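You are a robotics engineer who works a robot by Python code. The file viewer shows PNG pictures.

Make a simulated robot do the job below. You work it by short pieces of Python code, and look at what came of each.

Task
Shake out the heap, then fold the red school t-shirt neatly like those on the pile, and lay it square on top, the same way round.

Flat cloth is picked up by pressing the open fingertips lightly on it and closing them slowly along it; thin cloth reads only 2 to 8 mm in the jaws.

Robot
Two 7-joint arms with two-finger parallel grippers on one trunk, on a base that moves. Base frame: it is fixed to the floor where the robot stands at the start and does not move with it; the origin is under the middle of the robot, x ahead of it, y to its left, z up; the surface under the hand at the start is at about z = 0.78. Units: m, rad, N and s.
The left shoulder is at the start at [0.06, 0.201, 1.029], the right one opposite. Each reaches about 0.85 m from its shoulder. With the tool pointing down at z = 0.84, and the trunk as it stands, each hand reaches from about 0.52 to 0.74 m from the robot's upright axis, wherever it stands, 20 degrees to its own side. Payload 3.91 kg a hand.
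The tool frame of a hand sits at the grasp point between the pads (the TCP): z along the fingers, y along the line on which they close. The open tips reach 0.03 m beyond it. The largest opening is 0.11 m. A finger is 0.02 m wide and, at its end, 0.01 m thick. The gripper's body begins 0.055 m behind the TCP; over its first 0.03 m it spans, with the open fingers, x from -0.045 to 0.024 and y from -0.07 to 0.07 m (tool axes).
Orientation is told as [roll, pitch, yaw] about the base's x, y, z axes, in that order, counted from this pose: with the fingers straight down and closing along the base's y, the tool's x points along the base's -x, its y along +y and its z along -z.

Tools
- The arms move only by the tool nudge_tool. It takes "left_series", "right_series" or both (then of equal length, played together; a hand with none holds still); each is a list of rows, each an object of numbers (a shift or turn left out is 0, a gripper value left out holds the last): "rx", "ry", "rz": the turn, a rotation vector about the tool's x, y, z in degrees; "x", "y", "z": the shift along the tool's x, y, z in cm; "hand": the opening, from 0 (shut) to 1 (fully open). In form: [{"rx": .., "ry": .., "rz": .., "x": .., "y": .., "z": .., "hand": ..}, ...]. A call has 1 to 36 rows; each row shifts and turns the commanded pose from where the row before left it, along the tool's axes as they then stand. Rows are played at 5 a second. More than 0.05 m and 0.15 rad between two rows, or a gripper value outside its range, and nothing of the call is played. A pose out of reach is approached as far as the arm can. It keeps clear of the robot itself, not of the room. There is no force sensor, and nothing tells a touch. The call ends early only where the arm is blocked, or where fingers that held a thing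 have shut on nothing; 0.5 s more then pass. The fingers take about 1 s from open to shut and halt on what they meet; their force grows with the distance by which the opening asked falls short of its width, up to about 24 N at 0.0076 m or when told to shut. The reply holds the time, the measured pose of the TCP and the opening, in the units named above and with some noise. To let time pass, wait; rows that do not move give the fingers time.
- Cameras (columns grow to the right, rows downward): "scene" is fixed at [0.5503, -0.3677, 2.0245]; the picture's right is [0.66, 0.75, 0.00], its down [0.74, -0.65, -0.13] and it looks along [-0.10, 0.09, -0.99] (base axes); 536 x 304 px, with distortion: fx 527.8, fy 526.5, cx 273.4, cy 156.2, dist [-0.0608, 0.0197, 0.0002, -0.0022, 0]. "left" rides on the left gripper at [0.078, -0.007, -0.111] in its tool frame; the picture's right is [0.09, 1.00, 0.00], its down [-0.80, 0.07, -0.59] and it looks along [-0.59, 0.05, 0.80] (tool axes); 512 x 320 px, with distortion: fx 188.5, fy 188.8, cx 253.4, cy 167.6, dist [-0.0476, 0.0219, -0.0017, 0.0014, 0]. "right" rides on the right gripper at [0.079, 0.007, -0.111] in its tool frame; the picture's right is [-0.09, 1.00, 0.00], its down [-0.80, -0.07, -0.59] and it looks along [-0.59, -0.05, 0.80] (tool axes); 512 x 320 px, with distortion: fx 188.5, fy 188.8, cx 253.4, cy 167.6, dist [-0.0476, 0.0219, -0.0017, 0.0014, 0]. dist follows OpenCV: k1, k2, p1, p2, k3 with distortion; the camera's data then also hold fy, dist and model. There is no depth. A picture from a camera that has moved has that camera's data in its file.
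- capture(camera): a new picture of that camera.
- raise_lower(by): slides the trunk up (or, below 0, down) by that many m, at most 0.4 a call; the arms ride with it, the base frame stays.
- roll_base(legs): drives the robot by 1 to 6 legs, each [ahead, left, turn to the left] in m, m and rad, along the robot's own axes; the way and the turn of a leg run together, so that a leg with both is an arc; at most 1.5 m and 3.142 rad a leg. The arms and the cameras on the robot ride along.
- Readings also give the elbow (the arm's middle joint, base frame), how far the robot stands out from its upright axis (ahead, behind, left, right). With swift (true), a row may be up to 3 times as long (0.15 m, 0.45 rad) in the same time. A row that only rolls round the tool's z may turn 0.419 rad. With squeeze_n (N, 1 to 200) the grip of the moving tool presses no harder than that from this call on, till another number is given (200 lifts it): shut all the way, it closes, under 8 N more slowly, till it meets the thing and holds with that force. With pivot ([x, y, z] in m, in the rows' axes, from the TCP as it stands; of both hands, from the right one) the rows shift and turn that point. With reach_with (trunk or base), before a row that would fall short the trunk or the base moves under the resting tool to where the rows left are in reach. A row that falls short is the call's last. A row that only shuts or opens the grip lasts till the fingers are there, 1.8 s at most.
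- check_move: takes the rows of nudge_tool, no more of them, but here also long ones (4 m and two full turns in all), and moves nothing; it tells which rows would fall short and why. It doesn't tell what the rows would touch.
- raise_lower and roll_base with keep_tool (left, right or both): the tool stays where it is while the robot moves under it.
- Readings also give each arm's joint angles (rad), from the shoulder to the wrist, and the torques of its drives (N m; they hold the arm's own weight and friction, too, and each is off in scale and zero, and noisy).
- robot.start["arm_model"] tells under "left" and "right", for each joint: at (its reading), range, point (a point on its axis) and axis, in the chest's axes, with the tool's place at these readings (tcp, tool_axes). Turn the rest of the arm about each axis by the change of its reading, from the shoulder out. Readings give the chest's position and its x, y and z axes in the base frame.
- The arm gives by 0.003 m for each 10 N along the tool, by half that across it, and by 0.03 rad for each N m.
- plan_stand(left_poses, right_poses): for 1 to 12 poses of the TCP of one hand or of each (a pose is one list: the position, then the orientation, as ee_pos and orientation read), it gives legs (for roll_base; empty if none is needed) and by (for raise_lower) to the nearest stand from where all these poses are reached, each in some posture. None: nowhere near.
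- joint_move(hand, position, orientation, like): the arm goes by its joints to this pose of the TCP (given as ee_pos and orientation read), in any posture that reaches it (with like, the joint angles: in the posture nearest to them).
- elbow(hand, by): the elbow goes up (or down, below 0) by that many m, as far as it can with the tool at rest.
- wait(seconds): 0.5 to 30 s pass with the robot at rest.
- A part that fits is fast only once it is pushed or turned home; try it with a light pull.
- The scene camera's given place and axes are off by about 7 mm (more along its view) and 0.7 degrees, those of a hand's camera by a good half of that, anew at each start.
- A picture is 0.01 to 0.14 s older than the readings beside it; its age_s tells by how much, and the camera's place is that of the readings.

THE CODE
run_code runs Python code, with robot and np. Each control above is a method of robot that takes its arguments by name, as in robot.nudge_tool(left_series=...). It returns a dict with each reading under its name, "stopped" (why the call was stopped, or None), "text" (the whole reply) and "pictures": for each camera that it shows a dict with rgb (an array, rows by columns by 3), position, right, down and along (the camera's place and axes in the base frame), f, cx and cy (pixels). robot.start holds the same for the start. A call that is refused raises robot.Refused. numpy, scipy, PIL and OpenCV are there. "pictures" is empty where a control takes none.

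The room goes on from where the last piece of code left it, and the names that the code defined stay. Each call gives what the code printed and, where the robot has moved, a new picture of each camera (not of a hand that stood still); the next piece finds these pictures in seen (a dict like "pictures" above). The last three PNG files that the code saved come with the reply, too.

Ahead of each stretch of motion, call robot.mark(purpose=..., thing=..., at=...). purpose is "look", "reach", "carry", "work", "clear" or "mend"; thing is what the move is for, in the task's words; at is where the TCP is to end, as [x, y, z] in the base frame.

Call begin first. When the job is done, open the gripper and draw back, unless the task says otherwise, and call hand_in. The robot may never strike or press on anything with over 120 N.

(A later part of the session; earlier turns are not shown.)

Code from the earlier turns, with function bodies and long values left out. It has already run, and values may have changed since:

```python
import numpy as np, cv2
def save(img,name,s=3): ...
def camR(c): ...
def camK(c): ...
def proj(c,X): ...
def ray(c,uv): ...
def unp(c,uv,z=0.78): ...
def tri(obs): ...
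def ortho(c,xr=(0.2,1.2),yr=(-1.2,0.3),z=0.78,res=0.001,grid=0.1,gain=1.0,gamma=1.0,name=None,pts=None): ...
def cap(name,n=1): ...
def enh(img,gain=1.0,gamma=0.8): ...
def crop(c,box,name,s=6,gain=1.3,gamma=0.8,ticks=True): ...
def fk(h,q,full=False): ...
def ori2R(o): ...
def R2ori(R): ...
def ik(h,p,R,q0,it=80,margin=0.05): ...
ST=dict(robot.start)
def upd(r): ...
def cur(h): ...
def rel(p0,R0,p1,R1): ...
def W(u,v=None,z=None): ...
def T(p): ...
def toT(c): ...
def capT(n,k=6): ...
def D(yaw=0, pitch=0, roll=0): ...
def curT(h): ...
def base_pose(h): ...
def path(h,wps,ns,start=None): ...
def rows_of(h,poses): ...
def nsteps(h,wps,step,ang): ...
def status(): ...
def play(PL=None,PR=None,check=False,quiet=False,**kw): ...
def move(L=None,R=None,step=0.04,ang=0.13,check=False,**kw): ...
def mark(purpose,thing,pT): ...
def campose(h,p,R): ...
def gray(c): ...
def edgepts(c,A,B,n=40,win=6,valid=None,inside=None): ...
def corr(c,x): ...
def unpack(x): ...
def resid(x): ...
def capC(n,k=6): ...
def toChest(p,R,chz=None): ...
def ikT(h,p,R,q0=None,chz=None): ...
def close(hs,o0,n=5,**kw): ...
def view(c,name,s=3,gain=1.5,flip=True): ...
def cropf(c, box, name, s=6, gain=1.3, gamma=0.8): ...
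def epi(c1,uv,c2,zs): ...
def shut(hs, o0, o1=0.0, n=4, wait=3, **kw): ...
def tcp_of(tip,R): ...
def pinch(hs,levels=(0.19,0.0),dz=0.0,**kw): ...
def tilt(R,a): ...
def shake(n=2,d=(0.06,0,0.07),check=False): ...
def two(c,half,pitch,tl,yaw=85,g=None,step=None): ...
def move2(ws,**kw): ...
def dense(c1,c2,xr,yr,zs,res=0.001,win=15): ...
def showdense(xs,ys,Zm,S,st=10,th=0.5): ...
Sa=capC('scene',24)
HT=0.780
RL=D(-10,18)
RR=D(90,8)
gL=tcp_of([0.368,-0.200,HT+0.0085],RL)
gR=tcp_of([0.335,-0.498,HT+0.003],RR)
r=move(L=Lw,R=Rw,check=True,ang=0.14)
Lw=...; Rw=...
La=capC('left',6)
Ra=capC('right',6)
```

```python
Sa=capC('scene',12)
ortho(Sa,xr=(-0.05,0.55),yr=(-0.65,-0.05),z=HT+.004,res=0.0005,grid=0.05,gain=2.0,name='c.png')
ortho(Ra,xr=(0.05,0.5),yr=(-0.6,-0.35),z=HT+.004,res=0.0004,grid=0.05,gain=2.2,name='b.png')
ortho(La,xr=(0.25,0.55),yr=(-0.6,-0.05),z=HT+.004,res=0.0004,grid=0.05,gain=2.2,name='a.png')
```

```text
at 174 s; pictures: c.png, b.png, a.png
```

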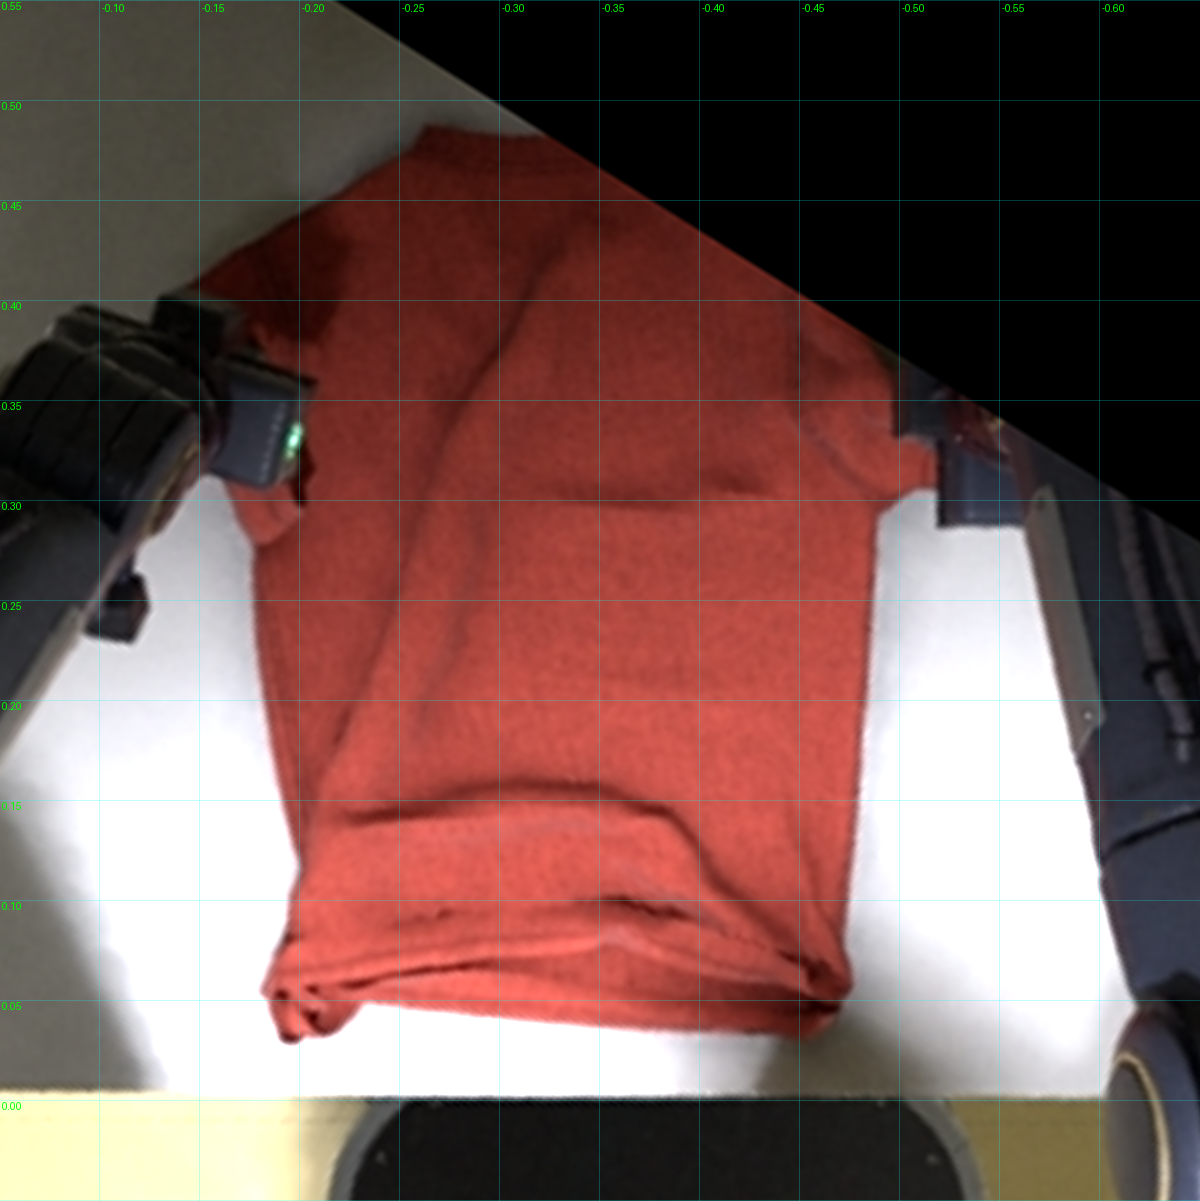

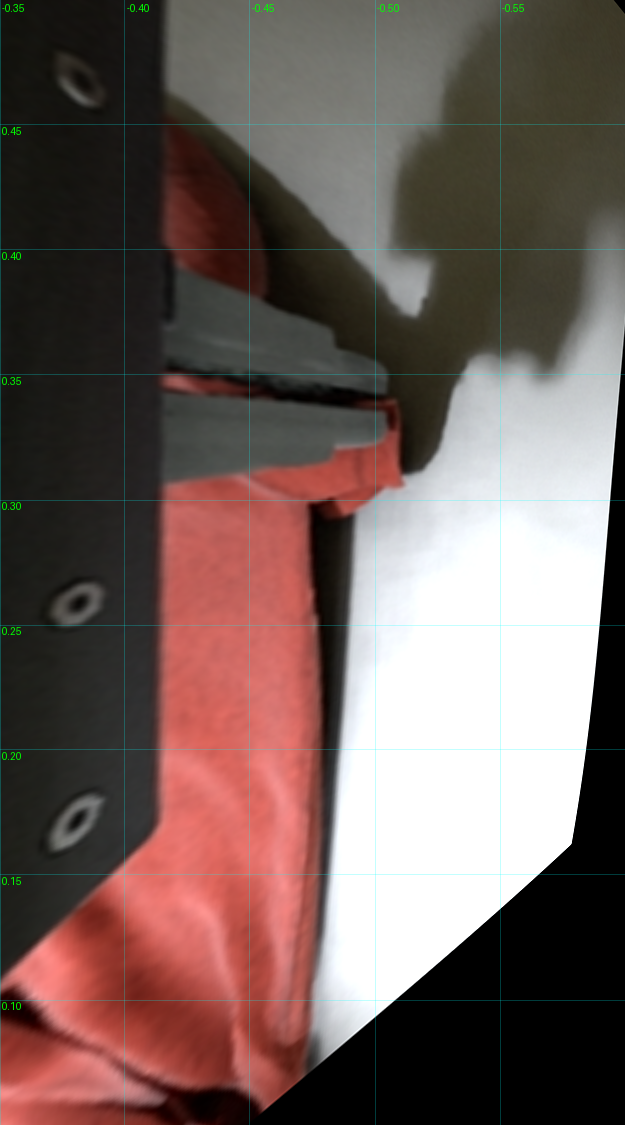

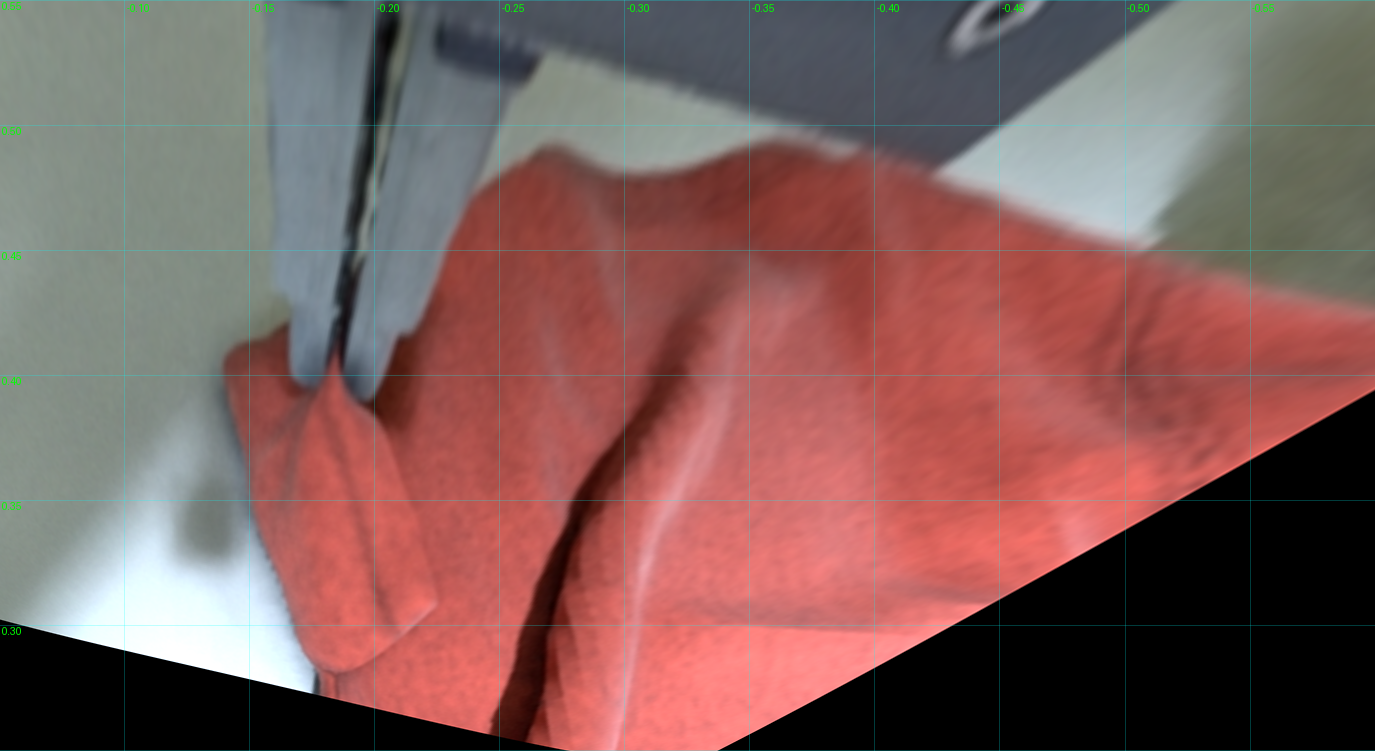

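```python
RL=D(-20,12)
Lw=[(tcp_of([0.352,-0.135,HT+0.06],RL),RL),(tcp_of([0.34,-0.105,HT+0.04],RL),RL)]
Rw=[(tcp_of([0.34,-0.52,HT+0.07],RR),RR),(tcp_of([0.335,-0.525,HT+0.085],RR),RR)]
move(L=Lw,R=Rw,step=0.02)
La=capC('left',6);Ra=capC('right',6); Sa=capC('scene',8)
view(La,'a.png',2.6,gain=2.2);cropf(Ra,(120,30,400,195),'b.png',5,gain=2.4)
ortho(Sa,xr=(-0.05,0.55),yr=(-0.65,-0.05),z=HT+.004,res=0.0005,grid=0.05,gain=2.0,name='c.png')
```

```text
left pT [ 0.3346 -0.1028  0.8488] ypr [-19.9  12.1  -0.1] open 0.003 q [0.492, 1.103, 0.651, 1.164, -1.037, 0.958, 0.007] elb [0.02 0.01 1.17]
right pT [ 0.3349 -0.5289  0.894 ] ypr [90.1  7.8  0.2] open 0.004 q [-0.145, 1.1, -0.225, 0.96, -0.016, 1.101, -1.524] elb [ 0.05 -0.59  1.24]
t 175.5 chest [-0.301 -0.377  1.078] stopped None
at 176 s; pictures: scene, right, left, a.png, b.png, c.png
```

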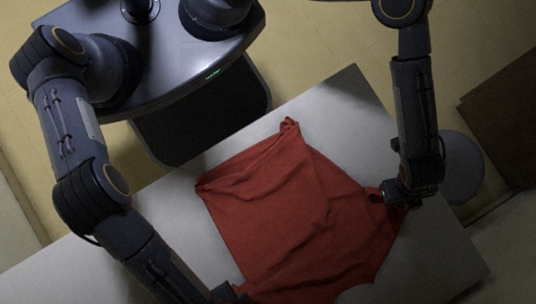

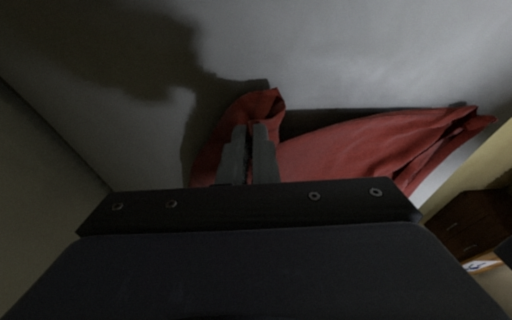

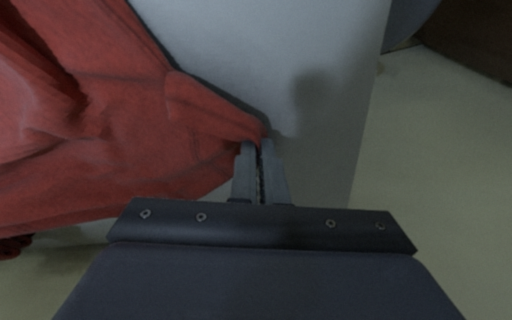

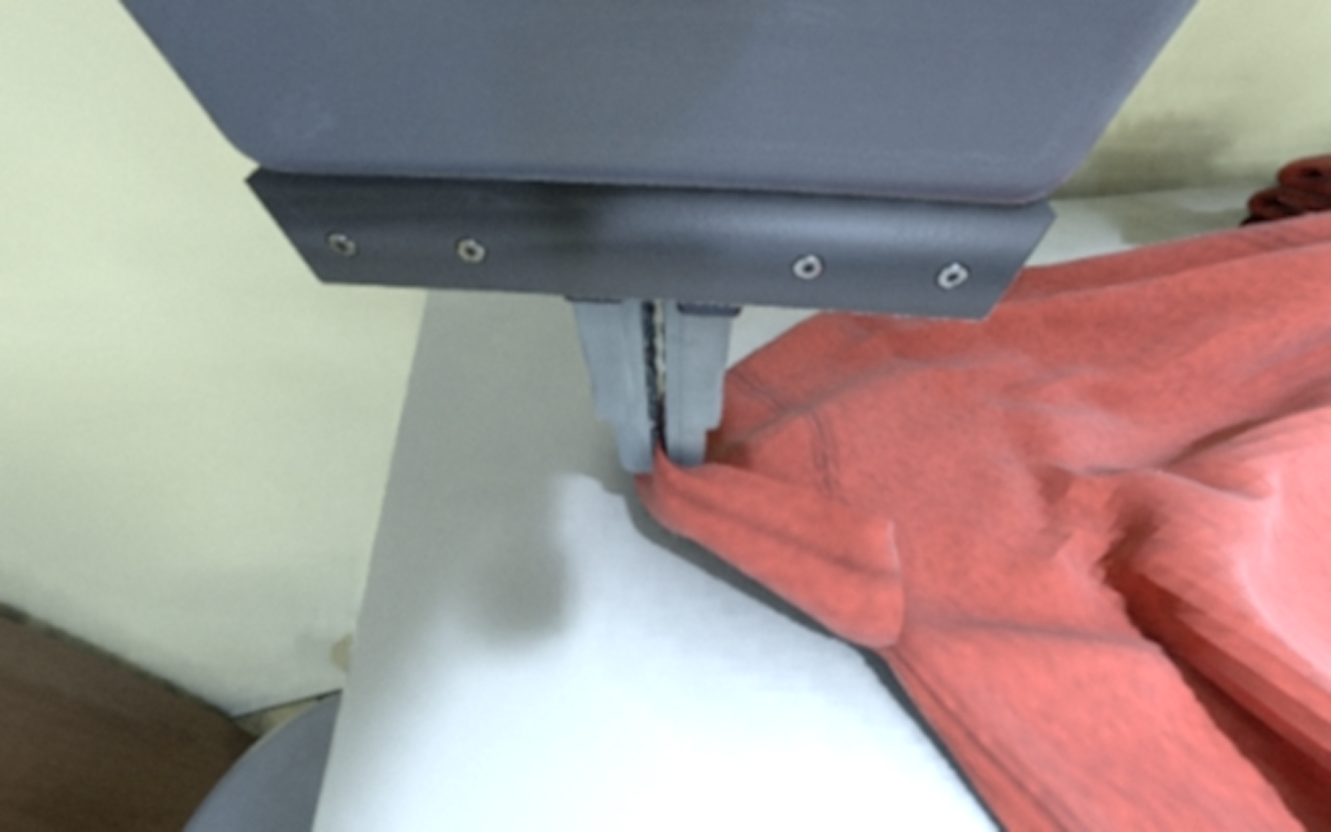

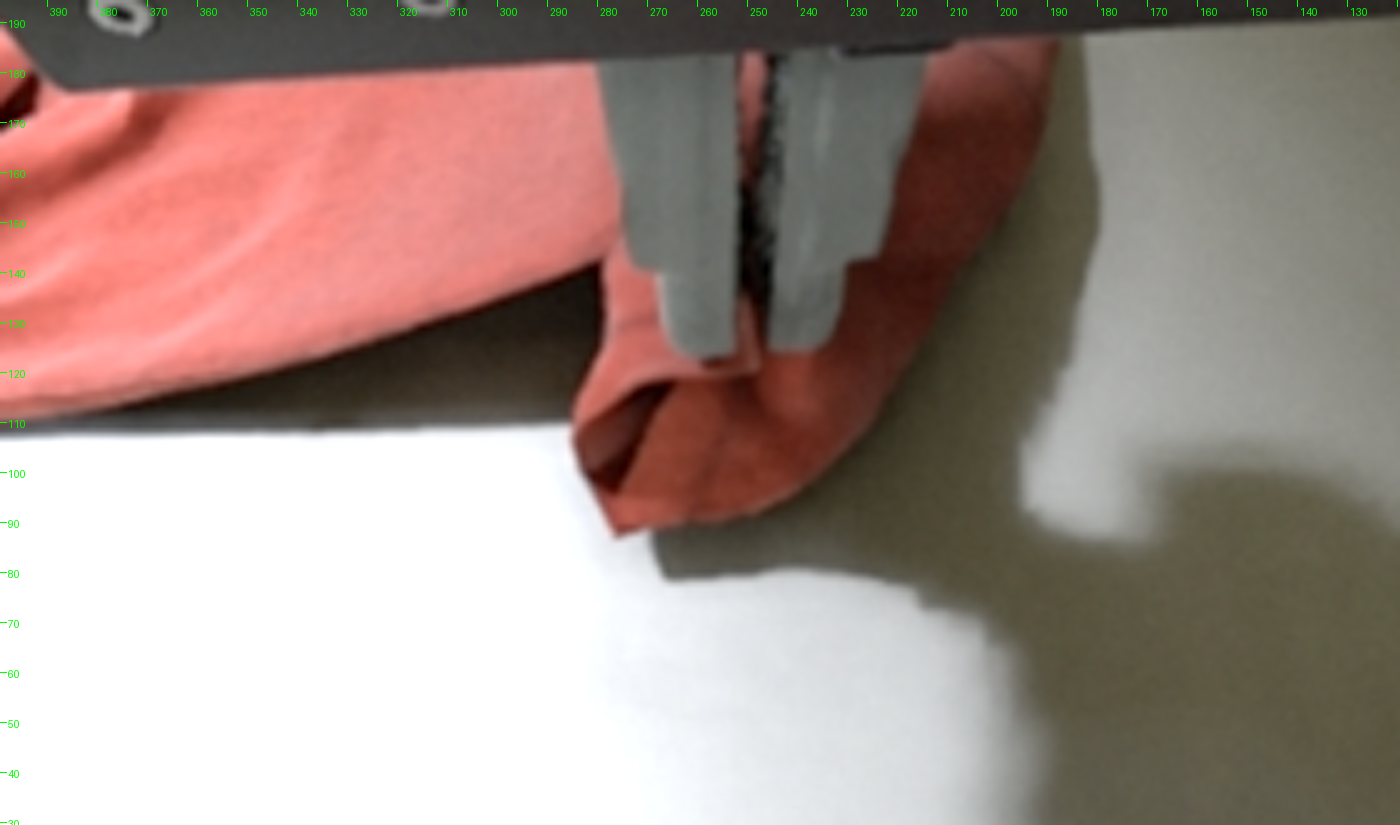

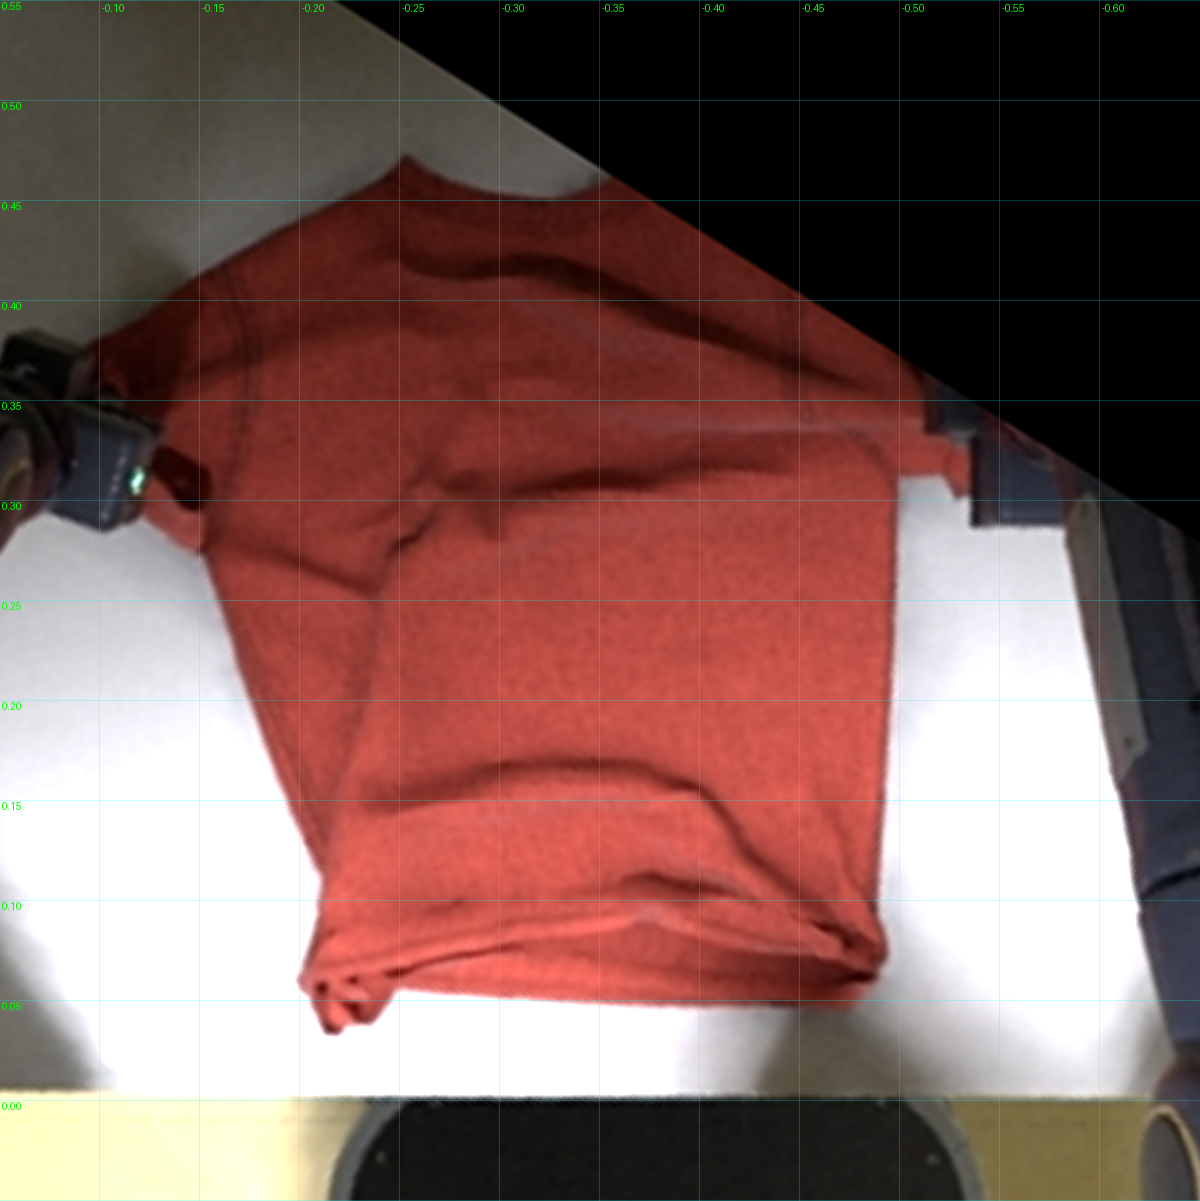

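```python
Lw=[(tcp_of([0.342,-0.105,HT+0.012],RL),RL)]
Rw=[(tcp_of([0.285,-0.512,HT+0.012],RR),RR)]
move(L=Lw,R=Rw,step=0.02,quiet=True)
pL,RL=base_pose('left'); pR,RR=base_pose('right')
Lw=[(pL+[0,0.004,0.003],RL,0.25),(pL+[-0.01,0.02,0.05],RL,0.35),([0.13,-0.10,0.96],D(-75,12),0.4)]
Rw=[(pR+[0,-0.003,0.003],RR,0.25),(pR+[-0.01,-0.02,0.05],RR,0.35),([0.13,-0.58,0.96],D(75,12),0.4)]
ns=[3,2,7]
PL=path('left',Lw,ns);PR=path('right',Rw,ns)
r=play(PL,PR,check=True)
if 'every row' in r['text']:
    mark('reach','hem of the red t-shirt',Rw[-1][0])
    play(PL,PR)
La=capC('left',12);Ra=capC('right',12); Sa=capC('scene',16)
view(La,'a.png',3,gain=1.6);view(Ra,'b.png',3,gain=1.7); ortho(Sa,xr=(-0.05,0.55),yr=(-0.65,-0.03),z=HT+.004,res=0.0005,grid=0.05,gain=2.0,name='c.png')
```

```text
12 rows: every row is in reach
left pT [ 0.1317 -0.1     0.9588] ypr [-75.   11.8   0. ] open 0.0442 q [1.005, 0.635, 1.079, 1.859, -0.831, 1.054, -0.894] elb [-0.14  0.08  1.28]
right pT [ 0.1304 -0.5807  0.9593] ypr [75.1 11.9  0. ] open 0.0439 q [-0.229, 0.433, -0.328, 1.925, -0.014, 0.738, -1.377] elb [-0.1  -0.65  1.38]
t 180.3 chest [-0.301 -0.377  1.078] stopped None
at 180 s; pictures: scene, right, left, a.png, b.png, c.png
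```

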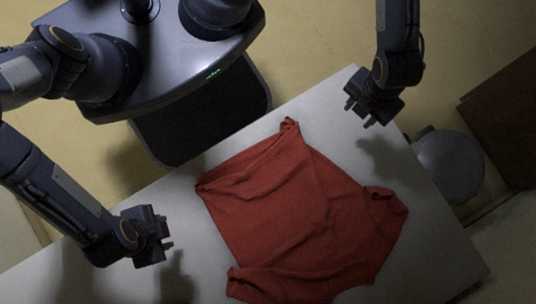

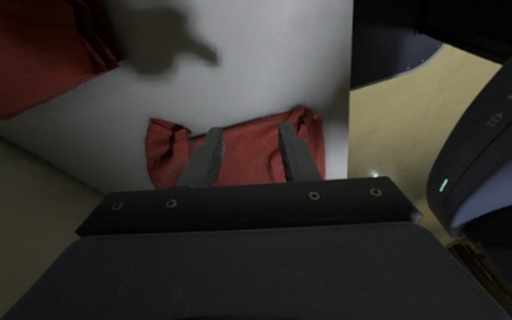

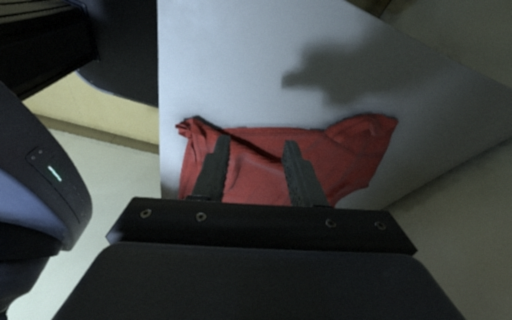

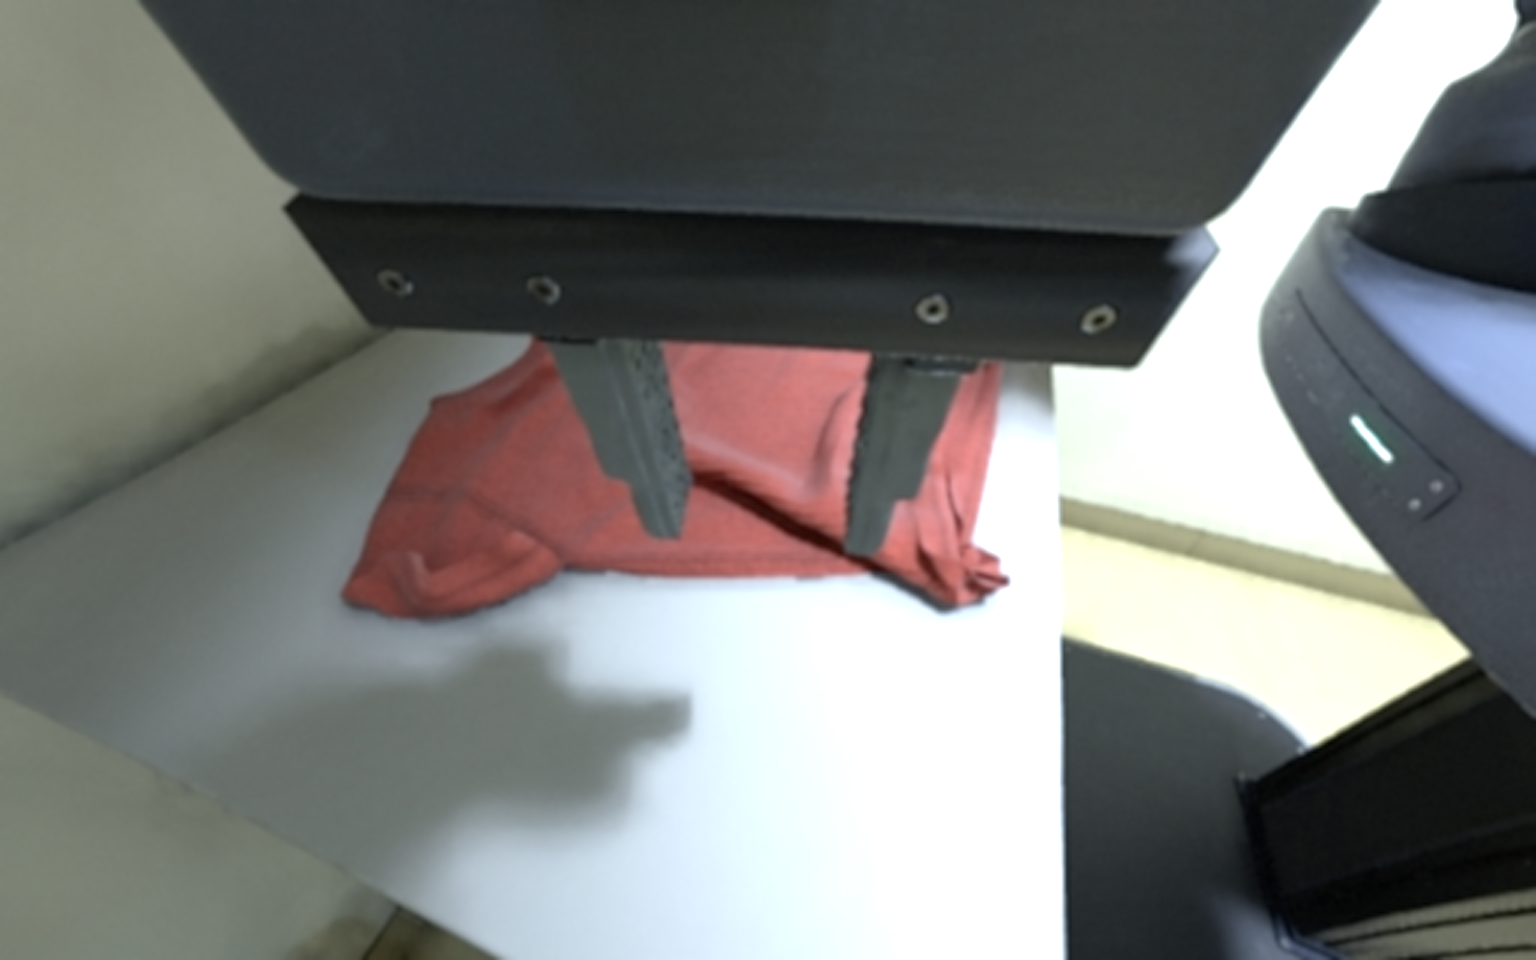

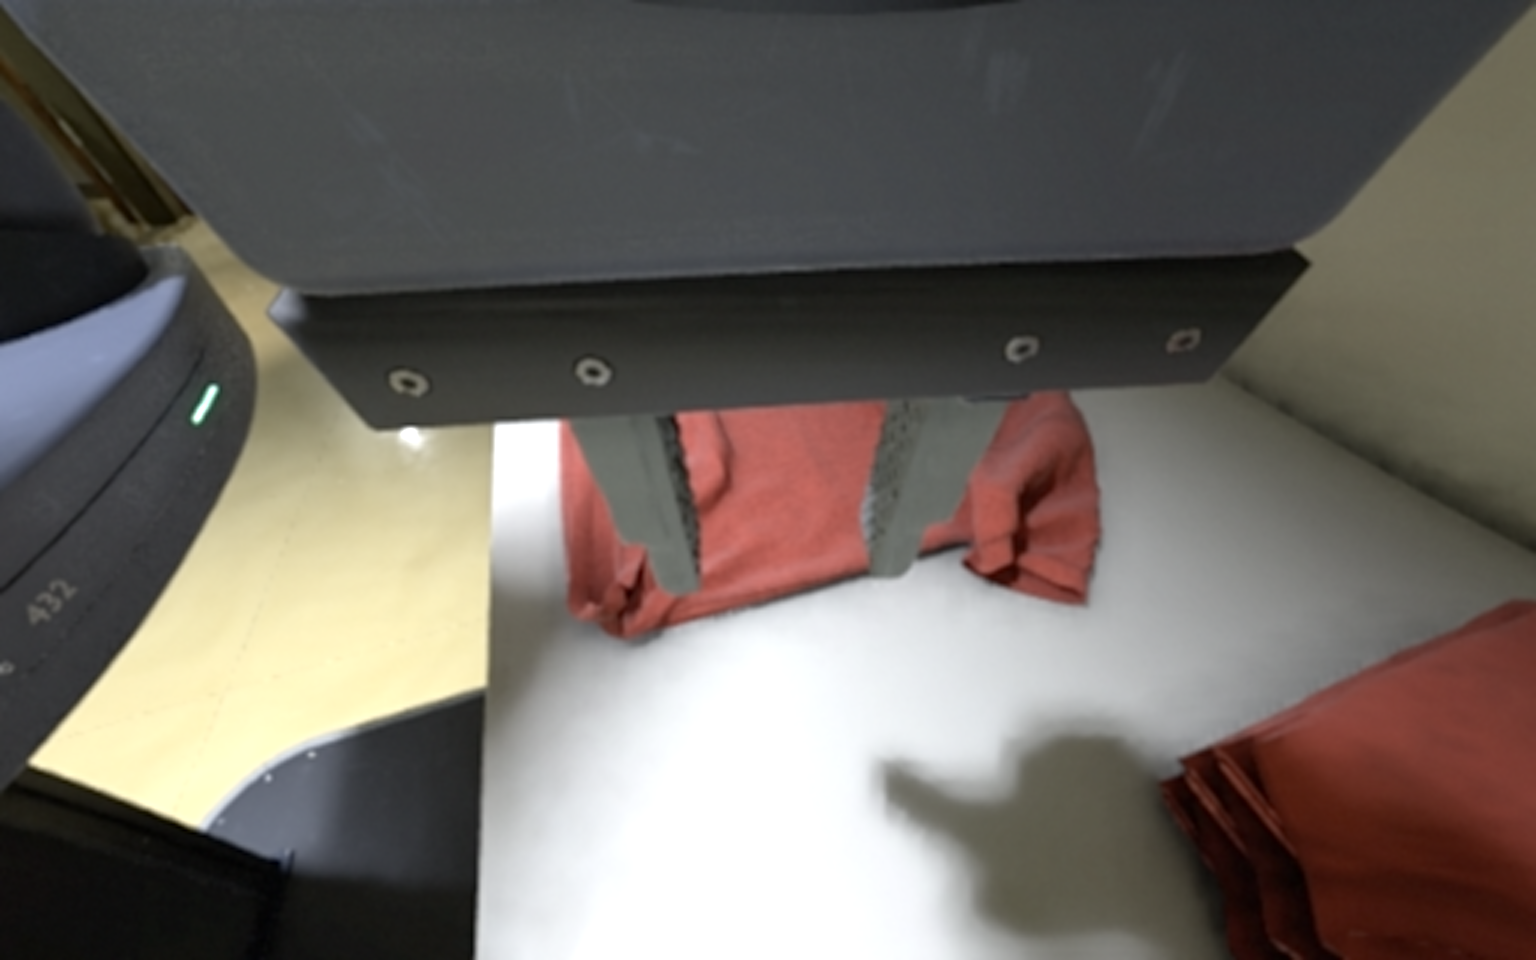

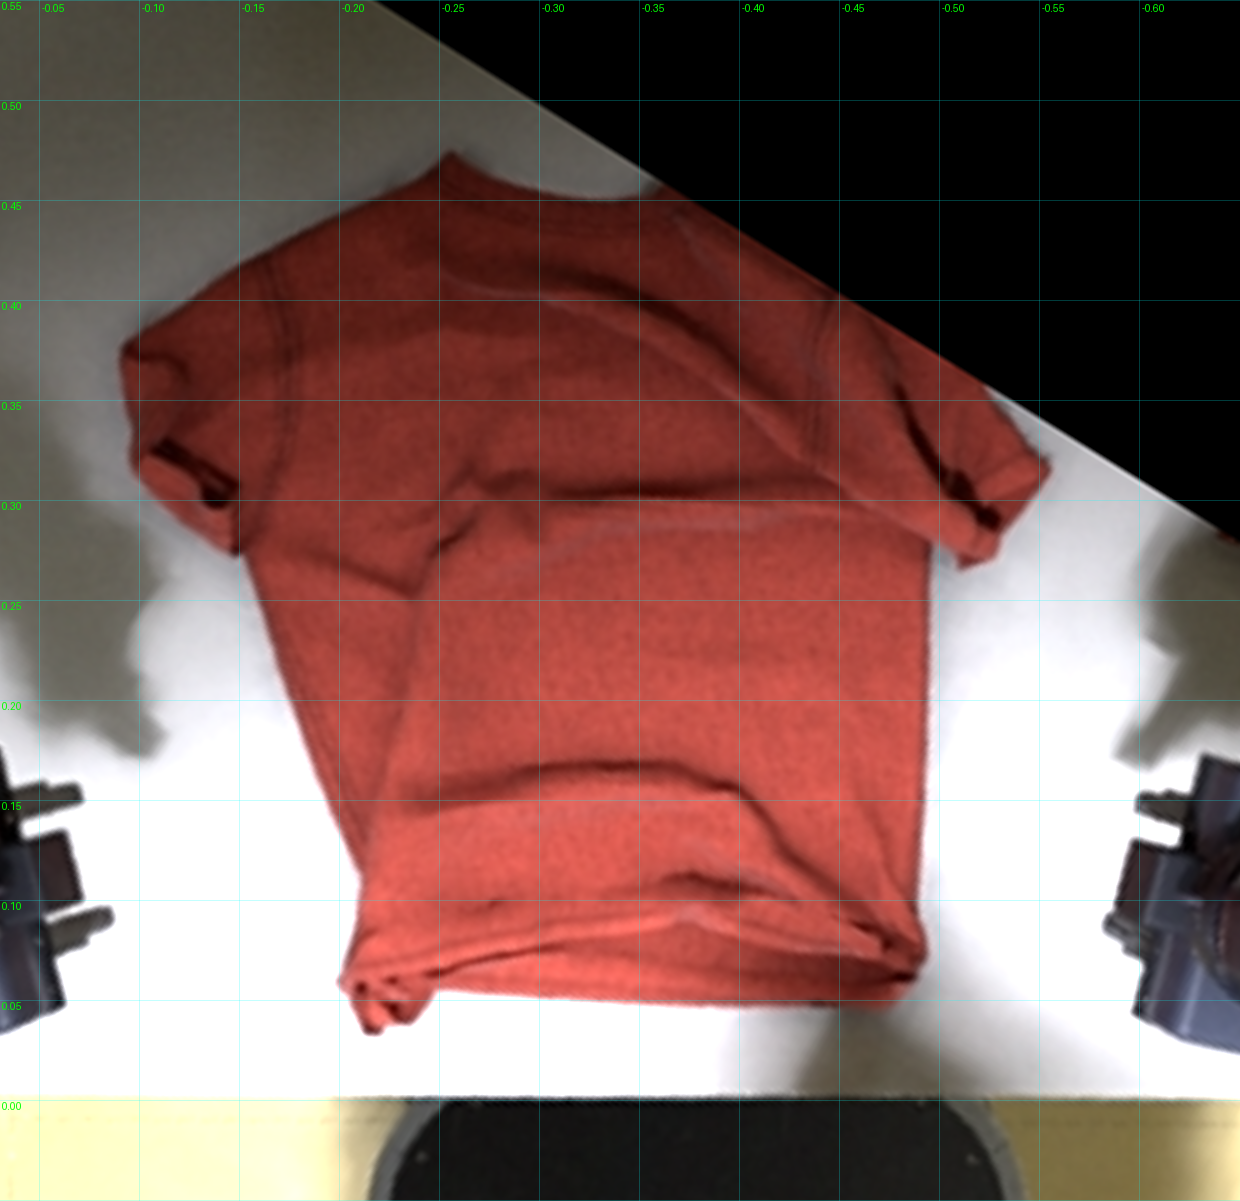

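```python
Lw=[([0.06,-0.215,0.895],D(-85,8),0.6)]
Rw=[([0.075,-0.485,0.895],D(85,8),0.6)]
r=move(L=Lw,R=Rw,check=True)
mark('reach','hem corners of the red t-shirt',Rw[-1][0])
move(L=Lw,R=Rw,step=0.03)
Lp,Rp=La,Ra
La=capC('left',16);Ra=capC('right',16)
cropf(La,(190,40,330,205),'a.png',7,gain=1.8);cropf(Ra,(170,30,320,190),'b.png',7,gain=1.9)
ortho(La,xr=(0.0,0.2),yr=(-0.36,-0.16),z=HT+.012,res=0.0002,grid=0.02,gain=1.8,name='c.png')
```

```text
4 rows: every row is in reach
left pT [ 0.0599 -0.2152  0.8944] ypr [-85.3   8.1   0. ] open 0.066 q [0.682, 0.735, 0.916, 2.183, -1.138, 0.873, -0.454] elb [-0.07  0.05  1.27]
right pT [ 0.0746 -0.4857  0.8947] ypr [85.2  8.1  0. ] open 0.066 q [-0.469, 0.621, -0.318, 2.112, -0.056, 0.464, -1.23] elb [-0.07 -0.59  1.37]
t 181.9 chest [-0.302 -0.377  1.079] stopped None
at 182 s; pictures: scene, right, left, a.png, b.png, c.png
```

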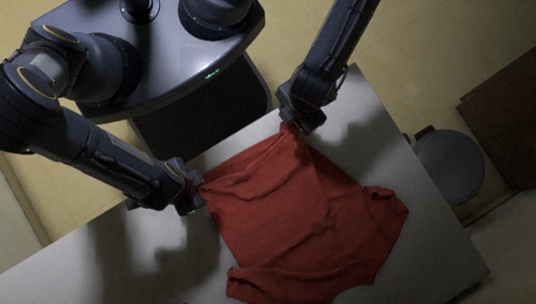

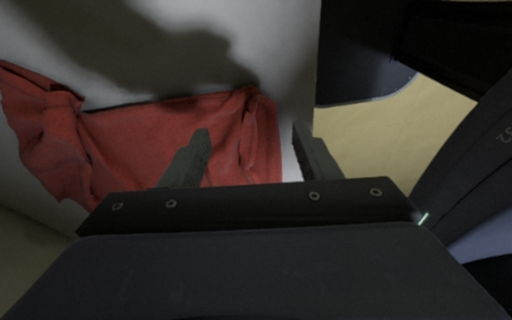

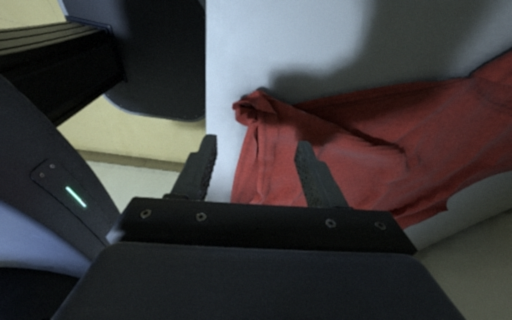

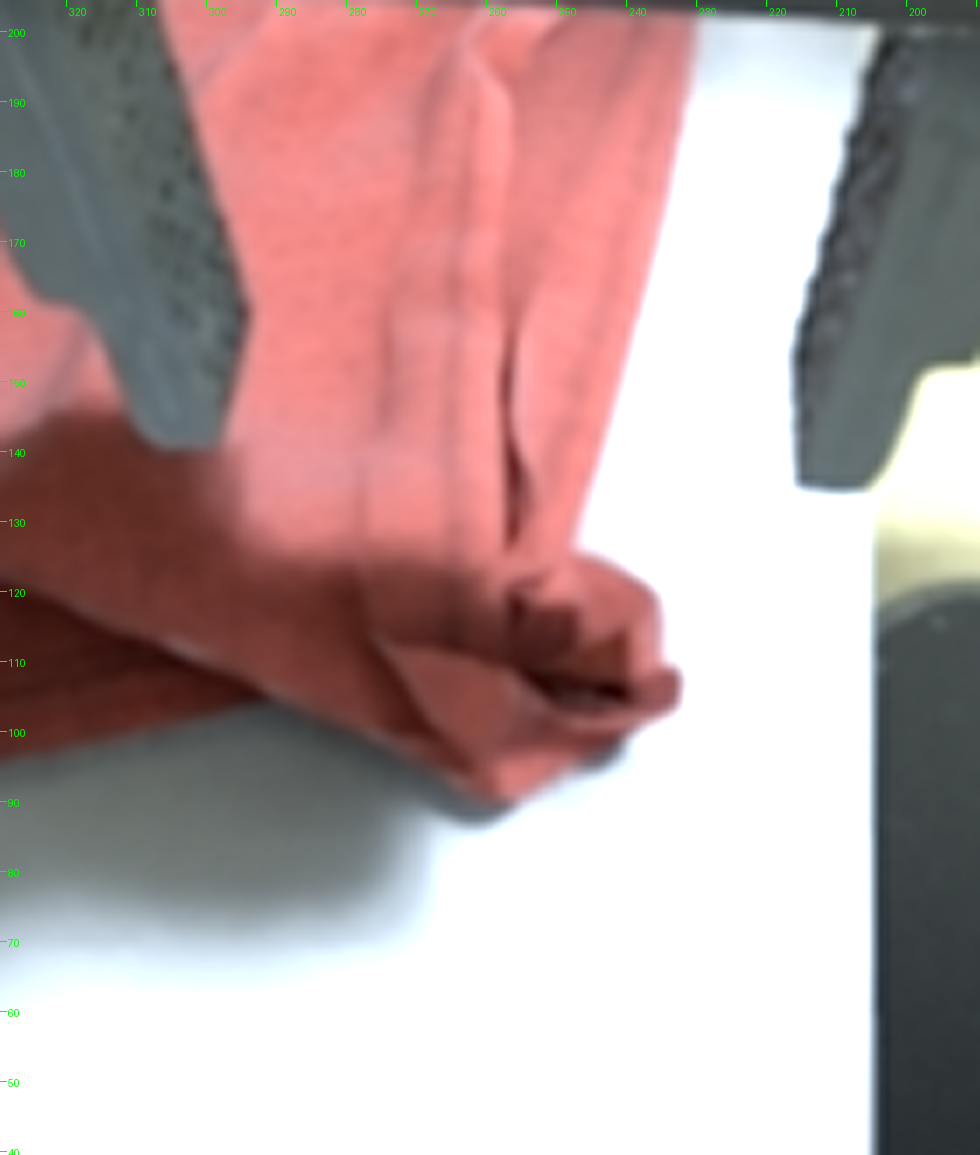

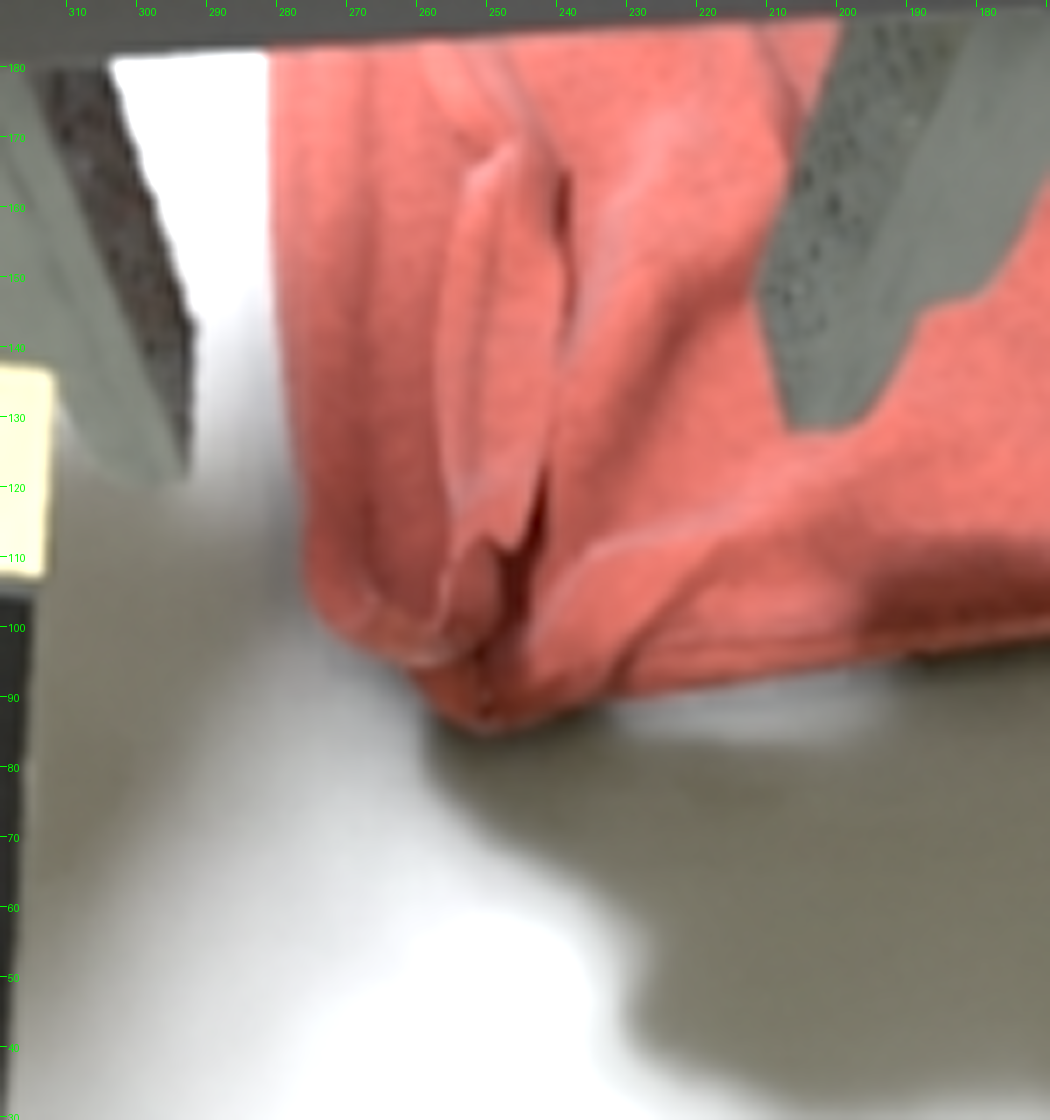

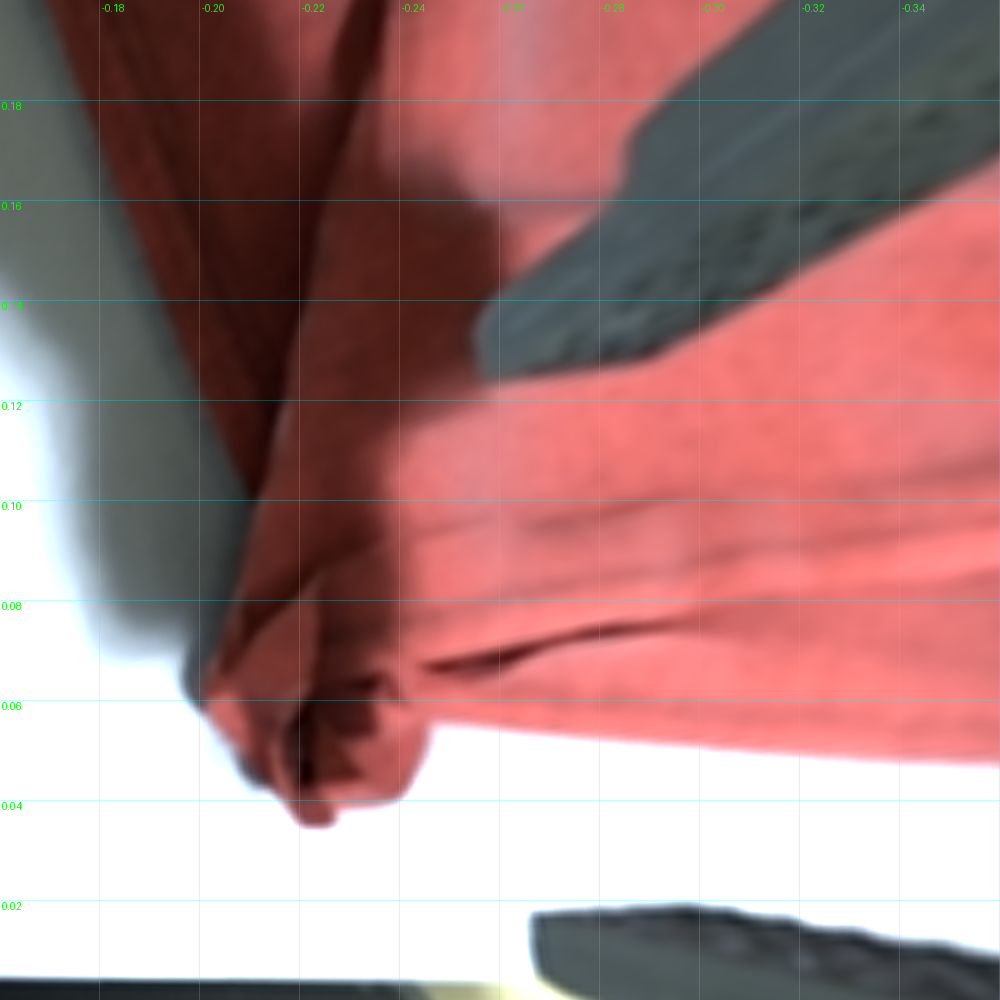

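```python
RL=D(-70,5); RR=D(90,5)
gL=tcp_of([0.158,-0.199,HT+0.003],RL); gR=tcp_of([0.112,-0.481,HT+0.003],RR)
Lw=[(gL+[0,0.003,0.035],RL,0.38),(gL,RL,0.38,0.015)]
Rw=[(gR+[0,-0.003,0.035],RR,0.38),(gR,RR,0.38,0.015)]
r=move(L=Lw,R=Rw,check=True,ang=0.14)
if 'every row' in r['text']:
    mark('reach','side seams of the red t-shirt',gL)
    move(L=Lw,R=Rw,step=0.03,ang=0.14)
    print(gL,gR)
    La=capC('left',6);Ra=capC('right',6)
    cropf(La,(150,60,370,205),'a.png',5,gain=2.2);cropf(Ra,(140,50,360,195),'b.png',5,gain=2.2)
```

```text
6 rows: every row is in reach
left pT [ 0.1577 -0.1971  0.8124] ypr [-70.1   5.2   0. ] open 0.0422 q [0.546, 1.007, 0.684, 1.826, -1.276, 0.867, -0.302] elb [-0.    0.03  1.2 ]
right pT [ 0.1121 -0.4844  0.813 ] ypr [90.1  5.1  0.1] open 0.0419 q [-0.365, 0.909, -0.281, 1.944, -0.101, 0.358, -1.29] elb [ 0.01 -0.56  1.31]
t 183.8 chest [-0.302 -0.377  1.078] stopped None
[ 0.1571 -0.1965  0.8129] [ 0.112  -0.4836  0.8129]
at 184 s; pictures: scene, right, left, a.png, b.png
```

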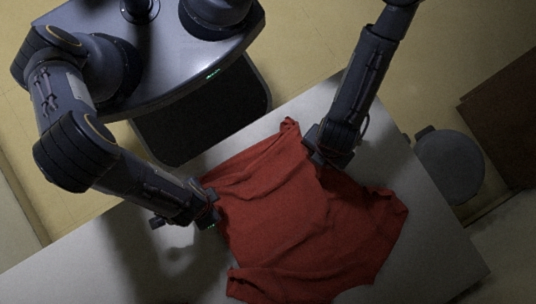

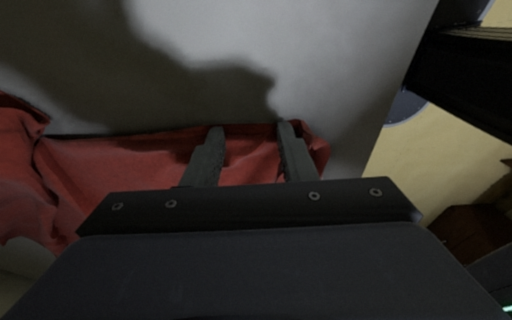

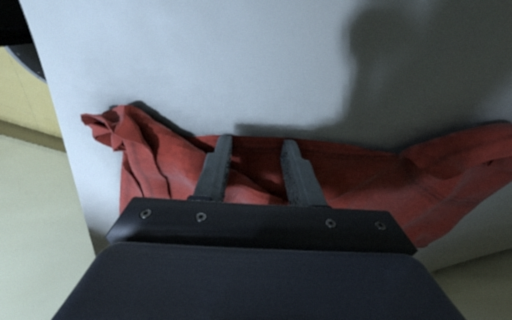

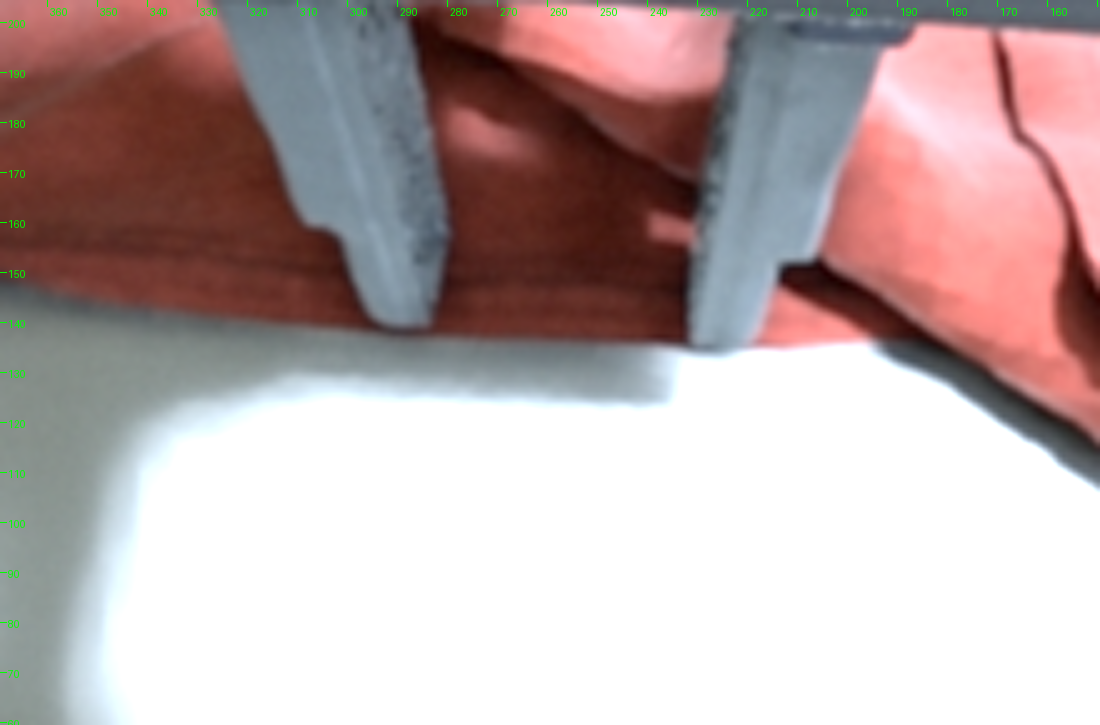

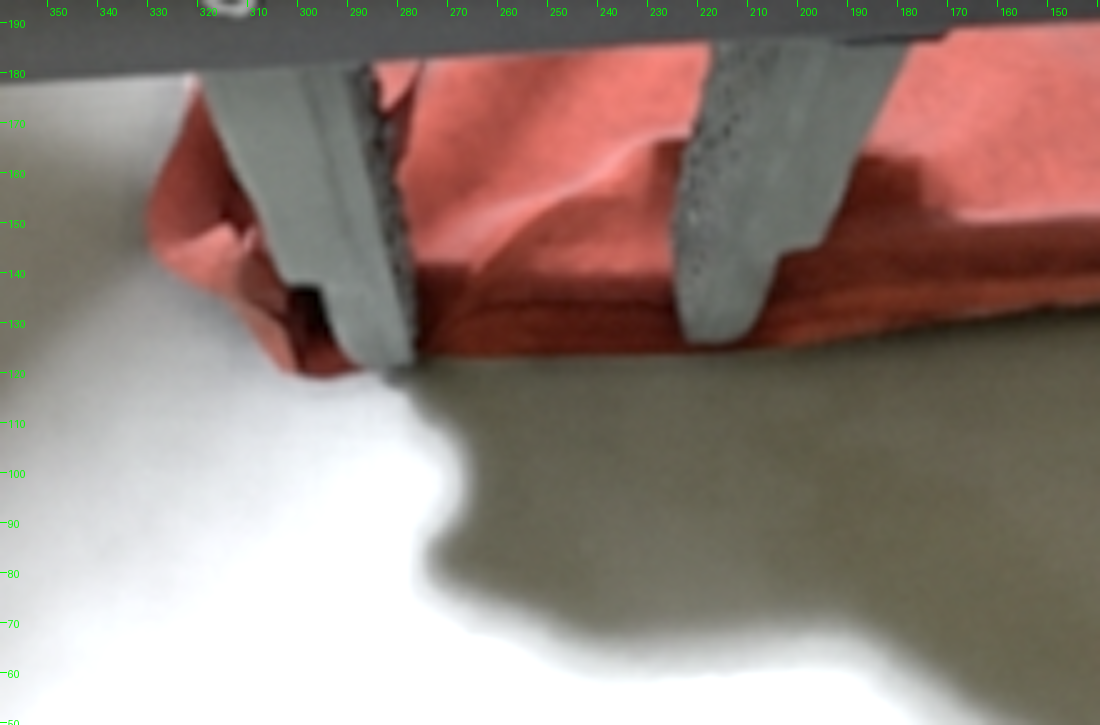

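```python
pinch(['left','right'],(0.19,0.0),dz=-0.001)
if min(ST['left_opening'],ST['right_opening'])>0.001:
    RL=D(-88,8); RR=D(90,8)
    Lw=[(tcp_of([0.165,-0.168,HT+0.07],RL),RL)]
    Rw=[(tcp_of([0.125,-0.478,HT+0.07],RR),RR)]
    mark('work','stretch the hem of the red t-shirt flat',Lw[0][0])
    move(L=Lw,R=Rw,step=0.015)
La=capC('left',6);Ra=capC('right',6); Sa=capC('scene',10)
view(La,'a.png',2.6,gain=1.8);view(Ra,'b.png',2.6,gain=1.8)
ortho(Sa,xr=(-0.05,0.55),yr=(-0.65,-0.03),z=HT+.004,res=0.0005,grid=0.05,gain=2.0,name='c.png')
```

```text
left pT [ 0.1576 -0.1966  0.8122] ypr [-70.1   5.3  -0.1] open 0.005 q [0.548, 1.007, 0.684, 1.824, -1.272, 0.867, -0.305] elb [-0.    0.03  1.2 ]
right pT [ 0.1117 -0.4843  0.8128] ypr [90.   5.   0.3] open 0.004 q [-0.367, 0.911, -0.281, 1.943, -0.101, 0.363, -1.286] elb [ 0.01 -0.56  1.31]
t 189.0 chest [-0.302 -0.377  1.078] stopped None
left pT [ 0.1657 -0.1636  0.8793] ypr [-88.2   7.9  -0.1] open 0.0046 q [0.696, 0.895, 0.876, 1.782, -1.08, 1.026, -0.841] elb [-0.04  0.06  1.22]
right pT [ 0.1251 -0.4832  0.8794] ypr [90.   7.9  0.3] open 0.004 q [-0.358, 0.731, -0.237, 1.922, -0.094, 0.546, -1.311] elb [-0.03 -0.59  1.34]
t 190.8 chest [-0.301 -0.377  1.079] stopped None
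at 191 s; pictures: scene, right, left, a.png, b.png, c.png
```

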